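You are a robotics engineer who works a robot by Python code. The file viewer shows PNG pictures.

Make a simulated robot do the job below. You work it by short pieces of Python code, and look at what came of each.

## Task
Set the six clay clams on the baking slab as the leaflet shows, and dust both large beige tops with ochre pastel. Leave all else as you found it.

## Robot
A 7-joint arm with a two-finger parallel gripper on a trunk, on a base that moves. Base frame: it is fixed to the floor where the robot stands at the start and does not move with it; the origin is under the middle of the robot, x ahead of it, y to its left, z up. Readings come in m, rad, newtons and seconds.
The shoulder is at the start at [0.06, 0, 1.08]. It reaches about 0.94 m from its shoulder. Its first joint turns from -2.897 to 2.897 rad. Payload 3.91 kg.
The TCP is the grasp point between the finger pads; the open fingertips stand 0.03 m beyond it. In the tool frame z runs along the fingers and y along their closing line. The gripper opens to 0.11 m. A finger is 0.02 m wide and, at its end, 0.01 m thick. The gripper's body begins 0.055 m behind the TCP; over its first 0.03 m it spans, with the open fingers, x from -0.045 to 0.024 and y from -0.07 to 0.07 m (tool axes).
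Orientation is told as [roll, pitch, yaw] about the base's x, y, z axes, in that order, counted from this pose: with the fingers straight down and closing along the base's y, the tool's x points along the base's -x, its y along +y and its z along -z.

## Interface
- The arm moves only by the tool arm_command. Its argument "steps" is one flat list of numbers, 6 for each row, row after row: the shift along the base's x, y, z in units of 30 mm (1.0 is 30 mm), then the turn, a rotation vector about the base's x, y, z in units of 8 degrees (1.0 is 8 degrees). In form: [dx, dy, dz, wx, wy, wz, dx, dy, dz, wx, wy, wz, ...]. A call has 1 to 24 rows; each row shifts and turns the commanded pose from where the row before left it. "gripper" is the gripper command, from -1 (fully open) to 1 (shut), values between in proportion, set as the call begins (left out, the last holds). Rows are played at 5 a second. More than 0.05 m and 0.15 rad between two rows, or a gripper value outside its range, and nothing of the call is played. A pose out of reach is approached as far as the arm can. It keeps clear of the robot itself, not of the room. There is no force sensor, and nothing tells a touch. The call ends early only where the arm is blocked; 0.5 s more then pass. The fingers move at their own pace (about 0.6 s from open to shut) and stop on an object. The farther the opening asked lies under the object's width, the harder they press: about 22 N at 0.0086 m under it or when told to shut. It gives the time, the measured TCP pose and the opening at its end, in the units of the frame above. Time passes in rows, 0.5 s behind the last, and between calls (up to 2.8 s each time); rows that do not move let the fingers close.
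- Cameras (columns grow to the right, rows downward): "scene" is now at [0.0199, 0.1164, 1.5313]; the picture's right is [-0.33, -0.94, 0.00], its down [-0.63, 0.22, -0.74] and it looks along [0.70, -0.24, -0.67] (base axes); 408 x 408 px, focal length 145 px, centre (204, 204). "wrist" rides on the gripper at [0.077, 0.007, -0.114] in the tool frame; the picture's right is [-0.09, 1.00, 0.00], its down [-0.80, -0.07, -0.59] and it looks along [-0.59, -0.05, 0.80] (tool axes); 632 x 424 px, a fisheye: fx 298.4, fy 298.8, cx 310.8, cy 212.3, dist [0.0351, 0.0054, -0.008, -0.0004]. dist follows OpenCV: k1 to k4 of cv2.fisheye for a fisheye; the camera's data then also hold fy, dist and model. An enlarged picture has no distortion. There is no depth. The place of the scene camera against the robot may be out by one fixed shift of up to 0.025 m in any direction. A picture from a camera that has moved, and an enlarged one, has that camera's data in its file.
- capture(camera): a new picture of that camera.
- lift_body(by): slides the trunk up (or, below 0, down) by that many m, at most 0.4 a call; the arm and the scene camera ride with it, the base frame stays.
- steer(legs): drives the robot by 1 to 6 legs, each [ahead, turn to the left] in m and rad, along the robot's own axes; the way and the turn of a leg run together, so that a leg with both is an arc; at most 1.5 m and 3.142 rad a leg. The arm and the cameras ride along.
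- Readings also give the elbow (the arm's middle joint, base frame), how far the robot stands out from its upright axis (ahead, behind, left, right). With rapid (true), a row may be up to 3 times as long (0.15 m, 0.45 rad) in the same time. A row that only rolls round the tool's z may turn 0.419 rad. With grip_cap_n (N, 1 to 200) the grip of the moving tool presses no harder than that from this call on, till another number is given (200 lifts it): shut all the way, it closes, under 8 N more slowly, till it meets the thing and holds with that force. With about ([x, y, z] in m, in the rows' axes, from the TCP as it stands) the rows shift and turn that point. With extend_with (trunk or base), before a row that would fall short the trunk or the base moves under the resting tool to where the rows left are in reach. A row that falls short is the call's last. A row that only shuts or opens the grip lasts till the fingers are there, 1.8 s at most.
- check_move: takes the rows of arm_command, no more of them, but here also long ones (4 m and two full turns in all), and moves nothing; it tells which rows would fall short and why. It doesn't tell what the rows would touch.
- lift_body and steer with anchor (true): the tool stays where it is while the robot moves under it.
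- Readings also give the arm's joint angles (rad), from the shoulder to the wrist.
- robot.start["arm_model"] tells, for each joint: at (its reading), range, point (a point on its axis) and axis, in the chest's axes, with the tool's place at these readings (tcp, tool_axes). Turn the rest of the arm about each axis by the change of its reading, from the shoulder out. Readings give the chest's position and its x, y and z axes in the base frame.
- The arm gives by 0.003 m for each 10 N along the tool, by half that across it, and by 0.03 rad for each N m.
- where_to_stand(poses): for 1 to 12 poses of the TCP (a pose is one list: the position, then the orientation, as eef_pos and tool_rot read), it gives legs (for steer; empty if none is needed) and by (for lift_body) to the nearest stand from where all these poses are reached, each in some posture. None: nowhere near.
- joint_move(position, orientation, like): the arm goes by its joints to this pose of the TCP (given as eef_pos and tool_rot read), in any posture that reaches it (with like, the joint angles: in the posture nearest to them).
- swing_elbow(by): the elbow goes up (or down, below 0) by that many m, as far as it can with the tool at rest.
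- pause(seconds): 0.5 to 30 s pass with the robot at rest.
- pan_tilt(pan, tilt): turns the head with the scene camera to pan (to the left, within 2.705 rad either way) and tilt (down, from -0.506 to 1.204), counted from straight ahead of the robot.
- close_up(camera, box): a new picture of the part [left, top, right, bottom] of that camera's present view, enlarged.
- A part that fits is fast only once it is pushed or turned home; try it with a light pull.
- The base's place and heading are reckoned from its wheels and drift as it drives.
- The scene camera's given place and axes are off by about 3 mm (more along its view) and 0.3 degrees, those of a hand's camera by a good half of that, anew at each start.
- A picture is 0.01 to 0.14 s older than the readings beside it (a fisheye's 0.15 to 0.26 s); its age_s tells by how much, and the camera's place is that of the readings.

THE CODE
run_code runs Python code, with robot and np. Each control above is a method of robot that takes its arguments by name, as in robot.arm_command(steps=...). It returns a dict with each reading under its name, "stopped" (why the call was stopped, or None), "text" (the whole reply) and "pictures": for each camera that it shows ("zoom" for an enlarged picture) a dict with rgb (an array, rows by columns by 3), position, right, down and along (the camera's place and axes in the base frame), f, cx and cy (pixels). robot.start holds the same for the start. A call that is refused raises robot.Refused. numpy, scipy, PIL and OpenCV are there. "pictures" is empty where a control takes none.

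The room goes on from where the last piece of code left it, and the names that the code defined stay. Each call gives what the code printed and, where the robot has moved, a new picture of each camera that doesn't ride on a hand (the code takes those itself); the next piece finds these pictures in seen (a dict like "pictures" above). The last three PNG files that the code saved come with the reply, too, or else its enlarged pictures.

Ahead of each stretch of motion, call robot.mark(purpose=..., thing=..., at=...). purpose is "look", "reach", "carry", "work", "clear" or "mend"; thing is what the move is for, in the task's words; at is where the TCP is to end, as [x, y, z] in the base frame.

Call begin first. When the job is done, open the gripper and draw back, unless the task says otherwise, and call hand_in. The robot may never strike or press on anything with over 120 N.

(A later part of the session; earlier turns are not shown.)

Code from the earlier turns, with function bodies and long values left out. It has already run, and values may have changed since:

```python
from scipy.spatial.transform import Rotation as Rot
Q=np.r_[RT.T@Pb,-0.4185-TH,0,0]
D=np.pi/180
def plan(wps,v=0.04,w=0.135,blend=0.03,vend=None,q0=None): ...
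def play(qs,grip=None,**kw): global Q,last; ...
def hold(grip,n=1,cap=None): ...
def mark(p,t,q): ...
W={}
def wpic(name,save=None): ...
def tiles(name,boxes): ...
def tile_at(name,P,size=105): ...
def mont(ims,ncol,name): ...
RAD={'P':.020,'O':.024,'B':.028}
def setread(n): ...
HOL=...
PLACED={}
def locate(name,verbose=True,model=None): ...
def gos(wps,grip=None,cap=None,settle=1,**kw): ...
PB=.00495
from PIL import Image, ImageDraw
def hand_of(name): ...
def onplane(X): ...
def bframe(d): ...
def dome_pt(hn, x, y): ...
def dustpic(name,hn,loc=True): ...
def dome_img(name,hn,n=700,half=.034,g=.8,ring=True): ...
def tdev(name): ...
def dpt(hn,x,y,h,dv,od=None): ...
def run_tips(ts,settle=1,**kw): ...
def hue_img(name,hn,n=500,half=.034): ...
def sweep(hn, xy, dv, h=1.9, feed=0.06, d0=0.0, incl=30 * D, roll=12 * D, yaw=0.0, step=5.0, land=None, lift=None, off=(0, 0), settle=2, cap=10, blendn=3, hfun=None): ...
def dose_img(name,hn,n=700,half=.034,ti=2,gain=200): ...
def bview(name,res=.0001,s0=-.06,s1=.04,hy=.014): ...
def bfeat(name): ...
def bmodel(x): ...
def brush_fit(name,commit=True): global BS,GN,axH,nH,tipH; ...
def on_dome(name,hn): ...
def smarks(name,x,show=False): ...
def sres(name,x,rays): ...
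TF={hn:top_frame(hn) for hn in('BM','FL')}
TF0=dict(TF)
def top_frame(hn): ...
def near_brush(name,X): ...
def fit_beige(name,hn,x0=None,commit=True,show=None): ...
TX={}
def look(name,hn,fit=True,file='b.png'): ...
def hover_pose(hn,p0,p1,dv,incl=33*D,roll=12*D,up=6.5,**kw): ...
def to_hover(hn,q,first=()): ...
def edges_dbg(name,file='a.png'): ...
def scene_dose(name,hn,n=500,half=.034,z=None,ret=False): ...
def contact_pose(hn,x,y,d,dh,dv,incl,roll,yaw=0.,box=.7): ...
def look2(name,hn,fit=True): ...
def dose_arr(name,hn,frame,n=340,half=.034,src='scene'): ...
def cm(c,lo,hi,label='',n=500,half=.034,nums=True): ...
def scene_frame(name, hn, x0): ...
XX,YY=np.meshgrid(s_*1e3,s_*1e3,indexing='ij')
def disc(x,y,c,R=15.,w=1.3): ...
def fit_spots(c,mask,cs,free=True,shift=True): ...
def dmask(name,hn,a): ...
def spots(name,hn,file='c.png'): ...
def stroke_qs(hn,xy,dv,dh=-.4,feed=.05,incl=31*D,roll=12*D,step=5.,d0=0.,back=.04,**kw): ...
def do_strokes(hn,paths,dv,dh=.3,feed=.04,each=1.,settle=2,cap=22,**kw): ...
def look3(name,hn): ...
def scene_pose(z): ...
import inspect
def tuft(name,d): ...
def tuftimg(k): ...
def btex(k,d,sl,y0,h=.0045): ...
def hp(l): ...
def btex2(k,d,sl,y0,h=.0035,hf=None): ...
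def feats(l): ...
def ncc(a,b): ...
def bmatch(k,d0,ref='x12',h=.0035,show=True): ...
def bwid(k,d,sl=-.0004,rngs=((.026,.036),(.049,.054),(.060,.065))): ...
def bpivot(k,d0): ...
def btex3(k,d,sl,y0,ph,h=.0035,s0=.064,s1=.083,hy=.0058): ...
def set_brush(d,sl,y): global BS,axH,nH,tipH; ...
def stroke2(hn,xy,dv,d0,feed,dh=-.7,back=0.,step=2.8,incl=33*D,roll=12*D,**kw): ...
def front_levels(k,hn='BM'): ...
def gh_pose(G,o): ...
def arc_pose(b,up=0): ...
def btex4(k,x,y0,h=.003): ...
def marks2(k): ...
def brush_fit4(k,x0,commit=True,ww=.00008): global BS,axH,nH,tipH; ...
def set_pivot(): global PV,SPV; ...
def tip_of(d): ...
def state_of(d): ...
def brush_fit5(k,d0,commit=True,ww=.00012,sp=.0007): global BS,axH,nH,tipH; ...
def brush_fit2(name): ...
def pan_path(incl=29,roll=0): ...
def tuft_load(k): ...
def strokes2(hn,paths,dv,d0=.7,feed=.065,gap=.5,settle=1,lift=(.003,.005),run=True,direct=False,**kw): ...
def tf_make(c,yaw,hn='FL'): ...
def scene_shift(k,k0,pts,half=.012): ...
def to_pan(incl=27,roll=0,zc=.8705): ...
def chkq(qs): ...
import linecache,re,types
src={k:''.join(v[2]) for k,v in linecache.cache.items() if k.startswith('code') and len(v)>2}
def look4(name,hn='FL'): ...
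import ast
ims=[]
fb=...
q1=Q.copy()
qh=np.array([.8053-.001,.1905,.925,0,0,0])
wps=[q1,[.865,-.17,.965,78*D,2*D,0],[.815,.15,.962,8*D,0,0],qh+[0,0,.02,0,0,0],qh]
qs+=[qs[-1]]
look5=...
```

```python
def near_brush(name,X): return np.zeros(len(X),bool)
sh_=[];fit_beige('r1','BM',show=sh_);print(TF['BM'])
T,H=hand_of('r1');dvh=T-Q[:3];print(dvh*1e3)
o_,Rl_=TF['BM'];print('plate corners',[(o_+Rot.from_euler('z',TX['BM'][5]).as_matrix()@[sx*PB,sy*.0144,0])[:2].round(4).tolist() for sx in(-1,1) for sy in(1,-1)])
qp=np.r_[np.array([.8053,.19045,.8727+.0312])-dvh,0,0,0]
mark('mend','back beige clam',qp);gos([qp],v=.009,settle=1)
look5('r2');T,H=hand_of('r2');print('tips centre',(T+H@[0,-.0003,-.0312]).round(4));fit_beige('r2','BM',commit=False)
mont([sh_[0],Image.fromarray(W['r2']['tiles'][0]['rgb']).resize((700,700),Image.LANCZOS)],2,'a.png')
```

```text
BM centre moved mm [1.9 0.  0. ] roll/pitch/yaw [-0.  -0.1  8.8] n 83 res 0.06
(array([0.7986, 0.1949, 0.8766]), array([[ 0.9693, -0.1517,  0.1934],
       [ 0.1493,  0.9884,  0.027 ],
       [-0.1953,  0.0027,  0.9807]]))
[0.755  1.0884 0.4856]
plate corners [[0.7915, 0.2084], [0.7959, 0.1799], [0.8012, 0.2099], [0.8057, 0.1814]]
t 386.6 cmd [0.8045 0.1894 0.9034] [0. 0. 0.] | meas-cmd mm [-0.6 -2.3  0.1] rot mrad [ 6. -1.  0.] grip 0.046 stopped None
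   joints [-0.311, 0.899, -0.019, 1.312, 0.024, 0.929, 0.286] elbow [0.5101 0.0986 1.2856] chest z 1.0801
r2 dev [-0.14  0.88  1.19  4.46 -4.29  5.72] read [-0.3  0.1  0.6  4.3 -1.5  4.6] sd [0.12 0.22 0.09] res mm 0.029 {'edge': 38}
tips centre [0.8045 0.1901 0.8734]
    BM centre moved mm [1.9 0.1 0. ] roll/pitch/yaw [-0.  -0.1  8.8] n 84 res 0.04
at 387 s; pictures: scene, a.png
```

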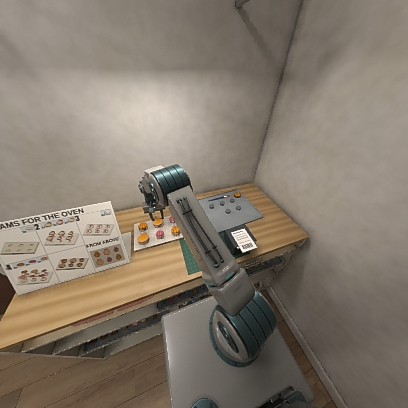

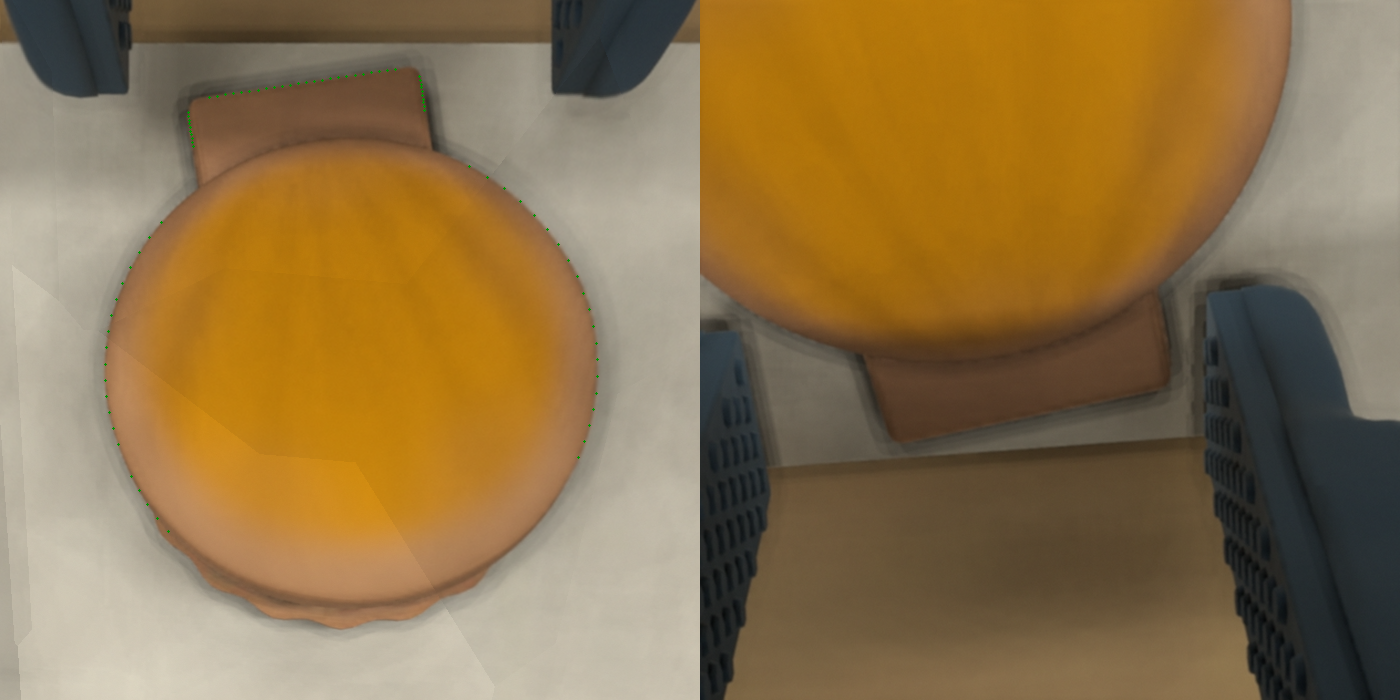

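```python
hold(0.,7,cap=3)
look5('r3');sh_=[];fit_beige('r3','BM',x0=np.r_[.0019,0,0,0,0,.01],commit=False,show=sh_)
z=robot.close_up(camera='scene',box=[146,200,184,238])['pictures']['zoom']
mont([sh_[0],Image.fromarray(z['rgb']).resize((700,700),Image.LANCZOS)],2,'a.png')
```

```text
t 389.4 cmd [0.8045 0.1894 0.9034] [0. 0. 0.] | meas-cmd mm [ 1.  -1.4  1. ] rot mrad [ 6. -1.  0.] grip 0.0289 stopped None
   joints [-0.311, 0.899, -0.019, 1.309, 0.024, 0.93, 0.286] elbow [0.5118 0.0994 1.2871] chest z 1.0801
r3 dev [ 0.28  1.51  1.06  4.21 -4.42  5.51] read [ 1.   0.7  1.5  4.2 -1.6  4. ] sd [0.11 0.22 0.08] res mm 0.034 {'edge': 39}
    BM centre moved mm [ 1.4 -0.5  0.1] roll/pitch/yaw [-0.  -0.1  2.5] n 85 res 0.06
at 389 s; pictures: scene, a.png
```

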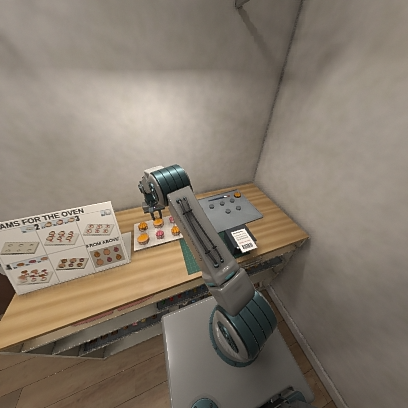

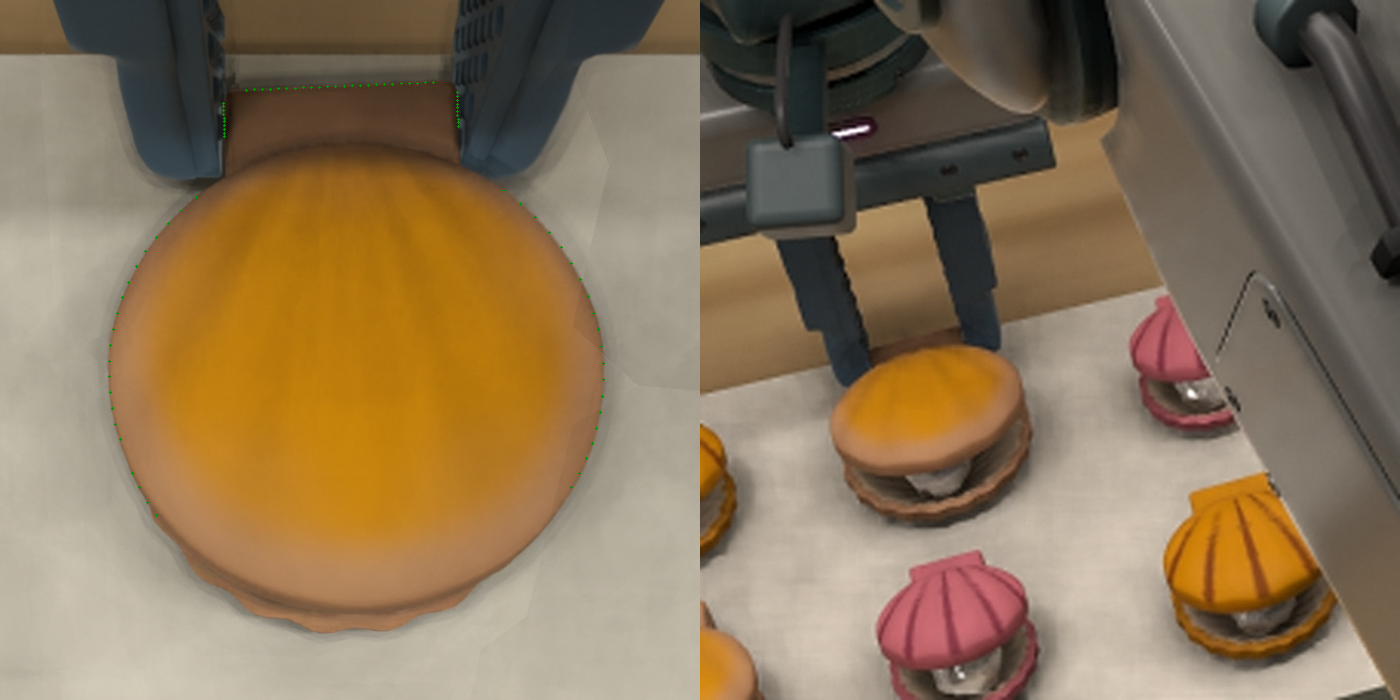

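```python
q1=Q.copy();q1[2]=.955;q1[0]+=.002
qe=np.array([.65,.15,1.06,0,0,0])
qs=plan([q1,[.78,.185,1.0,0,0,0],qe],blend=.02)
mark('clear','back beige clam',qe)
hold(.046,2,cap=22)
n=next(i for i,q in enumerate(qs) if q[2]>.955)
qs=[Q.copy()]+qs[1:]
play(qs[:n+1]);play(qs[n:],grip=.11)
wpic('e1');Image.fromarray(W['e1']['rgb']).resize((1264,848),Image.LANCZOS).save('a.png')
z=robot.close_up(camera='scene',box=[130,195,195,260])['pictures']['zoom'];Image.fromarray(z['rgb']).resize((1000,1000),Image.LANCZOS).save('b.png')
```

```text
t 390.2 cmd [0.8045 0.1894 0.9034] [0. 0. 0.] | meas-cmd mm [ 1.2 -1.2  0.9] rot mrad [ 4. -1.  0.] grip 0.0459 stopped None
   joints [-0.311, 0.901, -0.019, 1.307, 0.023, 0.932, 0.288] elbow [0.5132 0.0973 1.2885] chest z 1.0801
t 391.3 cmd [0.8025 0.1887 0.9588] [0. 0. 0.] | meas-cmd mm [ 1.3 -0.8  0. ] rot mrad [ 4. -1.  0.] grip 0.0459 stopped None
   joints [-0.311, 0.817, -0.021, 1.297, 0.021, 1.025, 0.286] elbow [0.4955 0.0921 1.3124] chest z 1.0801
t 392.8 cmd [0.65 0.15 1.06] [0. 0. 0.] | meas-cmd mm [ 1.5 -1.  -0.1] rot mrad [ 5. -5.  3.] grip 0.11 stopped None
   joints [-0.333, 0.314, -0.019, 1.848, 0.012, 0.972, 0.311] elbow [0.3529 0.0526 1.4302] chest z 1.0801
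at 393 s; pictures: scene, a.png, b.png
```

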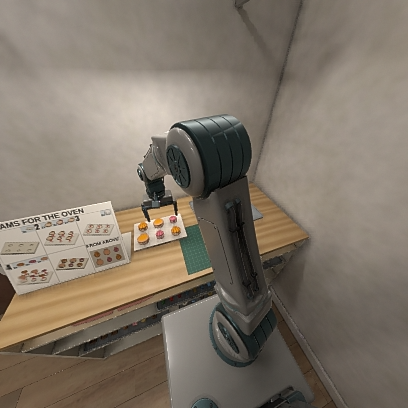

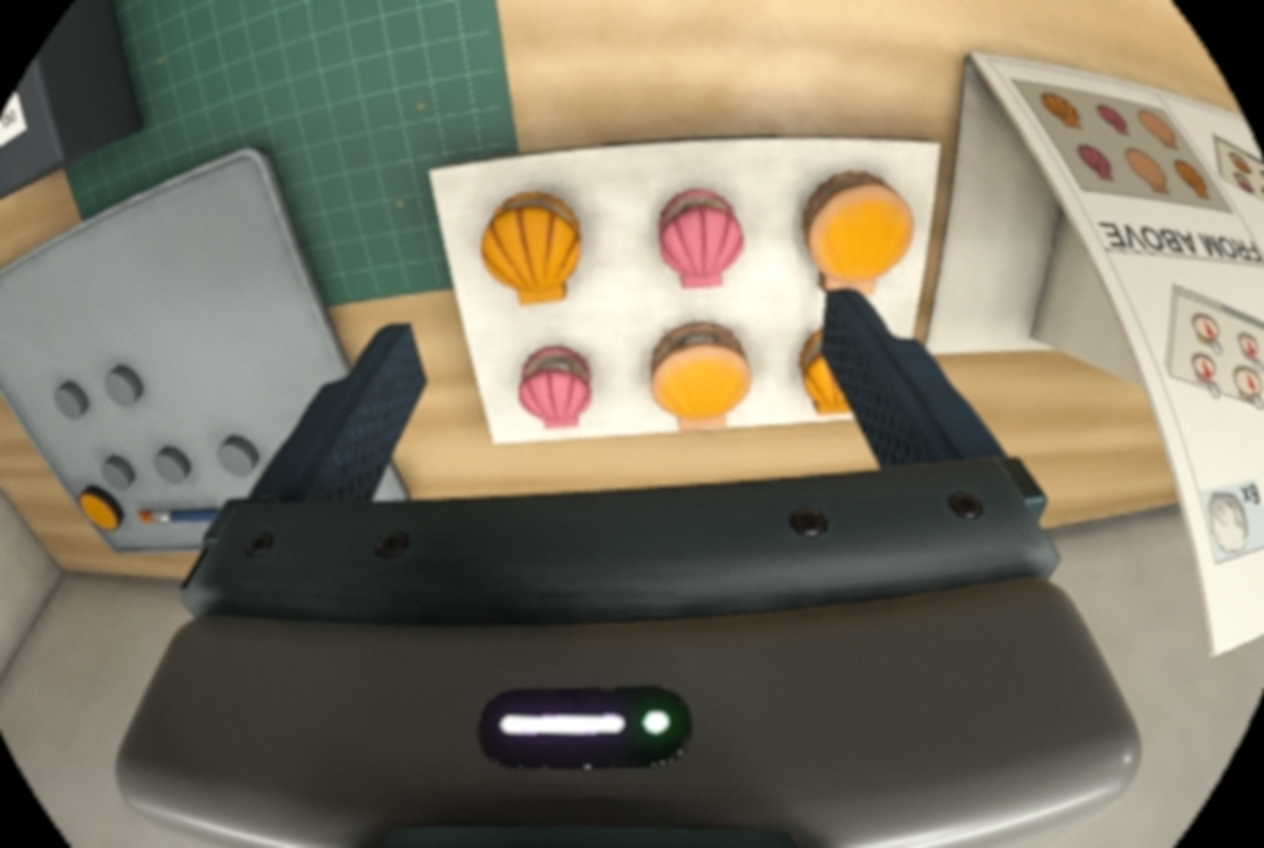

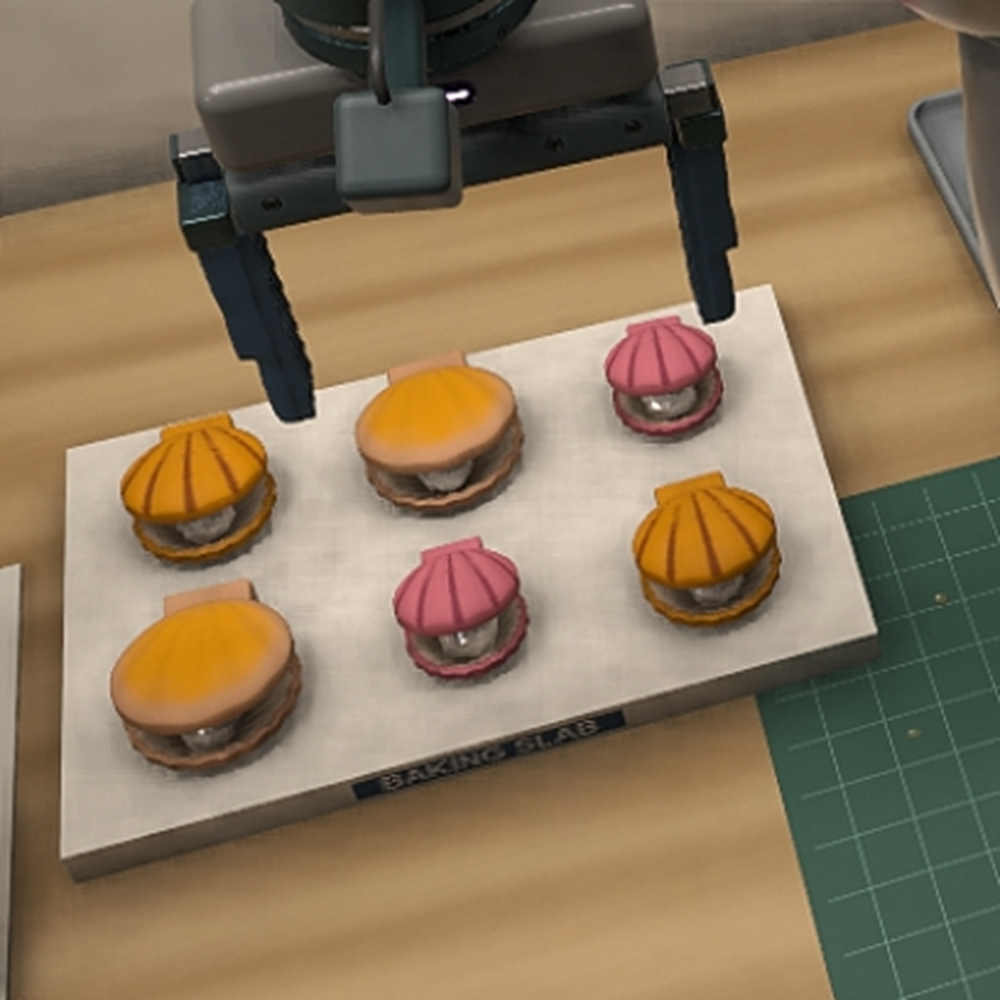

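```python
setread('e1');W['e1']['held']=((-.012,-.075,-.03),(.012,.075,.033))
tile_at('e1',dome_pt('BM',0,0)[0]-[0,0,.006],105);tile_at('e1',dome_pt('FL',0,0)[0]-[0,0,.006],105)
tiles('e1',[[x,y,x+110,y+105] for y in(50,140) for x in(200,295,390)]);locate('e1')
fit_beige('e1','BM',x0=np.r_[.0014,-.0005,0,0,0,.04]);fit_beige('e1','FL',x0=np.r_[.0005,.001,0,0,0,-.04])
ims=[Image.fromarray(W['e1']['tiles'][i]['rgb']).resize((600,600),Image.LANCZOS) for i in(0,1)]
for hn,box in(('BM',[146,200,184,238]),('FL',[126,217,164,255])):
    z=robot.close_up(camera='scene',box=box)['pictures']['zoom'];W['e1']['scene']=z;W['e1']['spose']=scene_pose(z)[0]
    a=dose_arr('e1',hn,TF[hn]);c=np.log(a[...,1]/a[...,2])
    print(hn,'ochre at the five outer spots (bare 0.35, part-coated under 0.7):',[round(float(np.median(c[np.hypot(XX-17*np.cos(t),YY-17*np.sin(t))<2])),2) for t in np.arange(5)*72*D],'centre %.2f'%np.median(c[np.hypot(XX,YY)<3]))
    ims.append(Image.fromarray(z['rgb']).resize((600,600),Image.LANCZOS))
mont(ims,2,'a.png')
```

```text
e1 dev [ 5.75  1.64 -0.24  5.08 -8.31  5.5 ] read [ 1.6  0.8  0.7  4.8 -5.   4.8] sd [0.32 0.45 0.15] res mm 0.014 {'edge': 95}
    BM centre moved mm [ 0.8 -0.5 -0. ] roll/pitch/yaw [-0.   0.   2.3] n 81 res 0.03
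    FL centre moved mm [ 0.2  0.9 -0. ] roll/pitch/yaw [-0.   0.  -2.2] n 47 res 0.14
BM ochre at the five outer spots (bare 0.35, part-coated under 0.7): [1.28, 1.37, 1.44, 1.41, 1.37] centre 2.29
FL ochre at the five outer spots (bare 0.35, part-coated under 0.7): [1.24, 1.37, 1.56, 1.54, 1.4] centre 2.39
at 393 s; pictures: a.png
```

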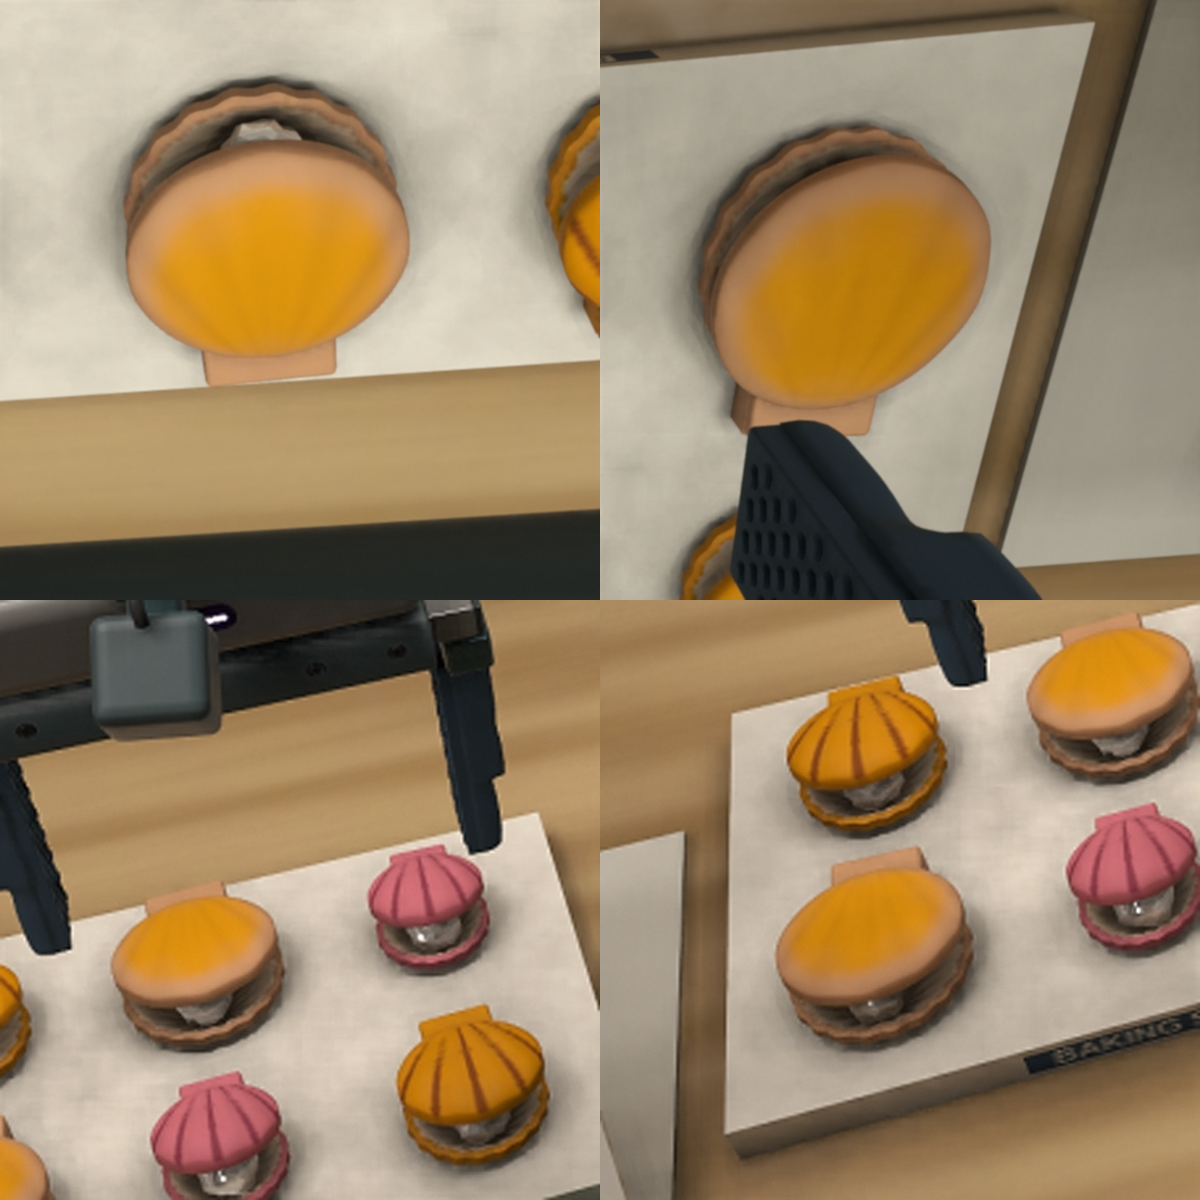

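Request:
hand_in()

```text
Handed in.
```

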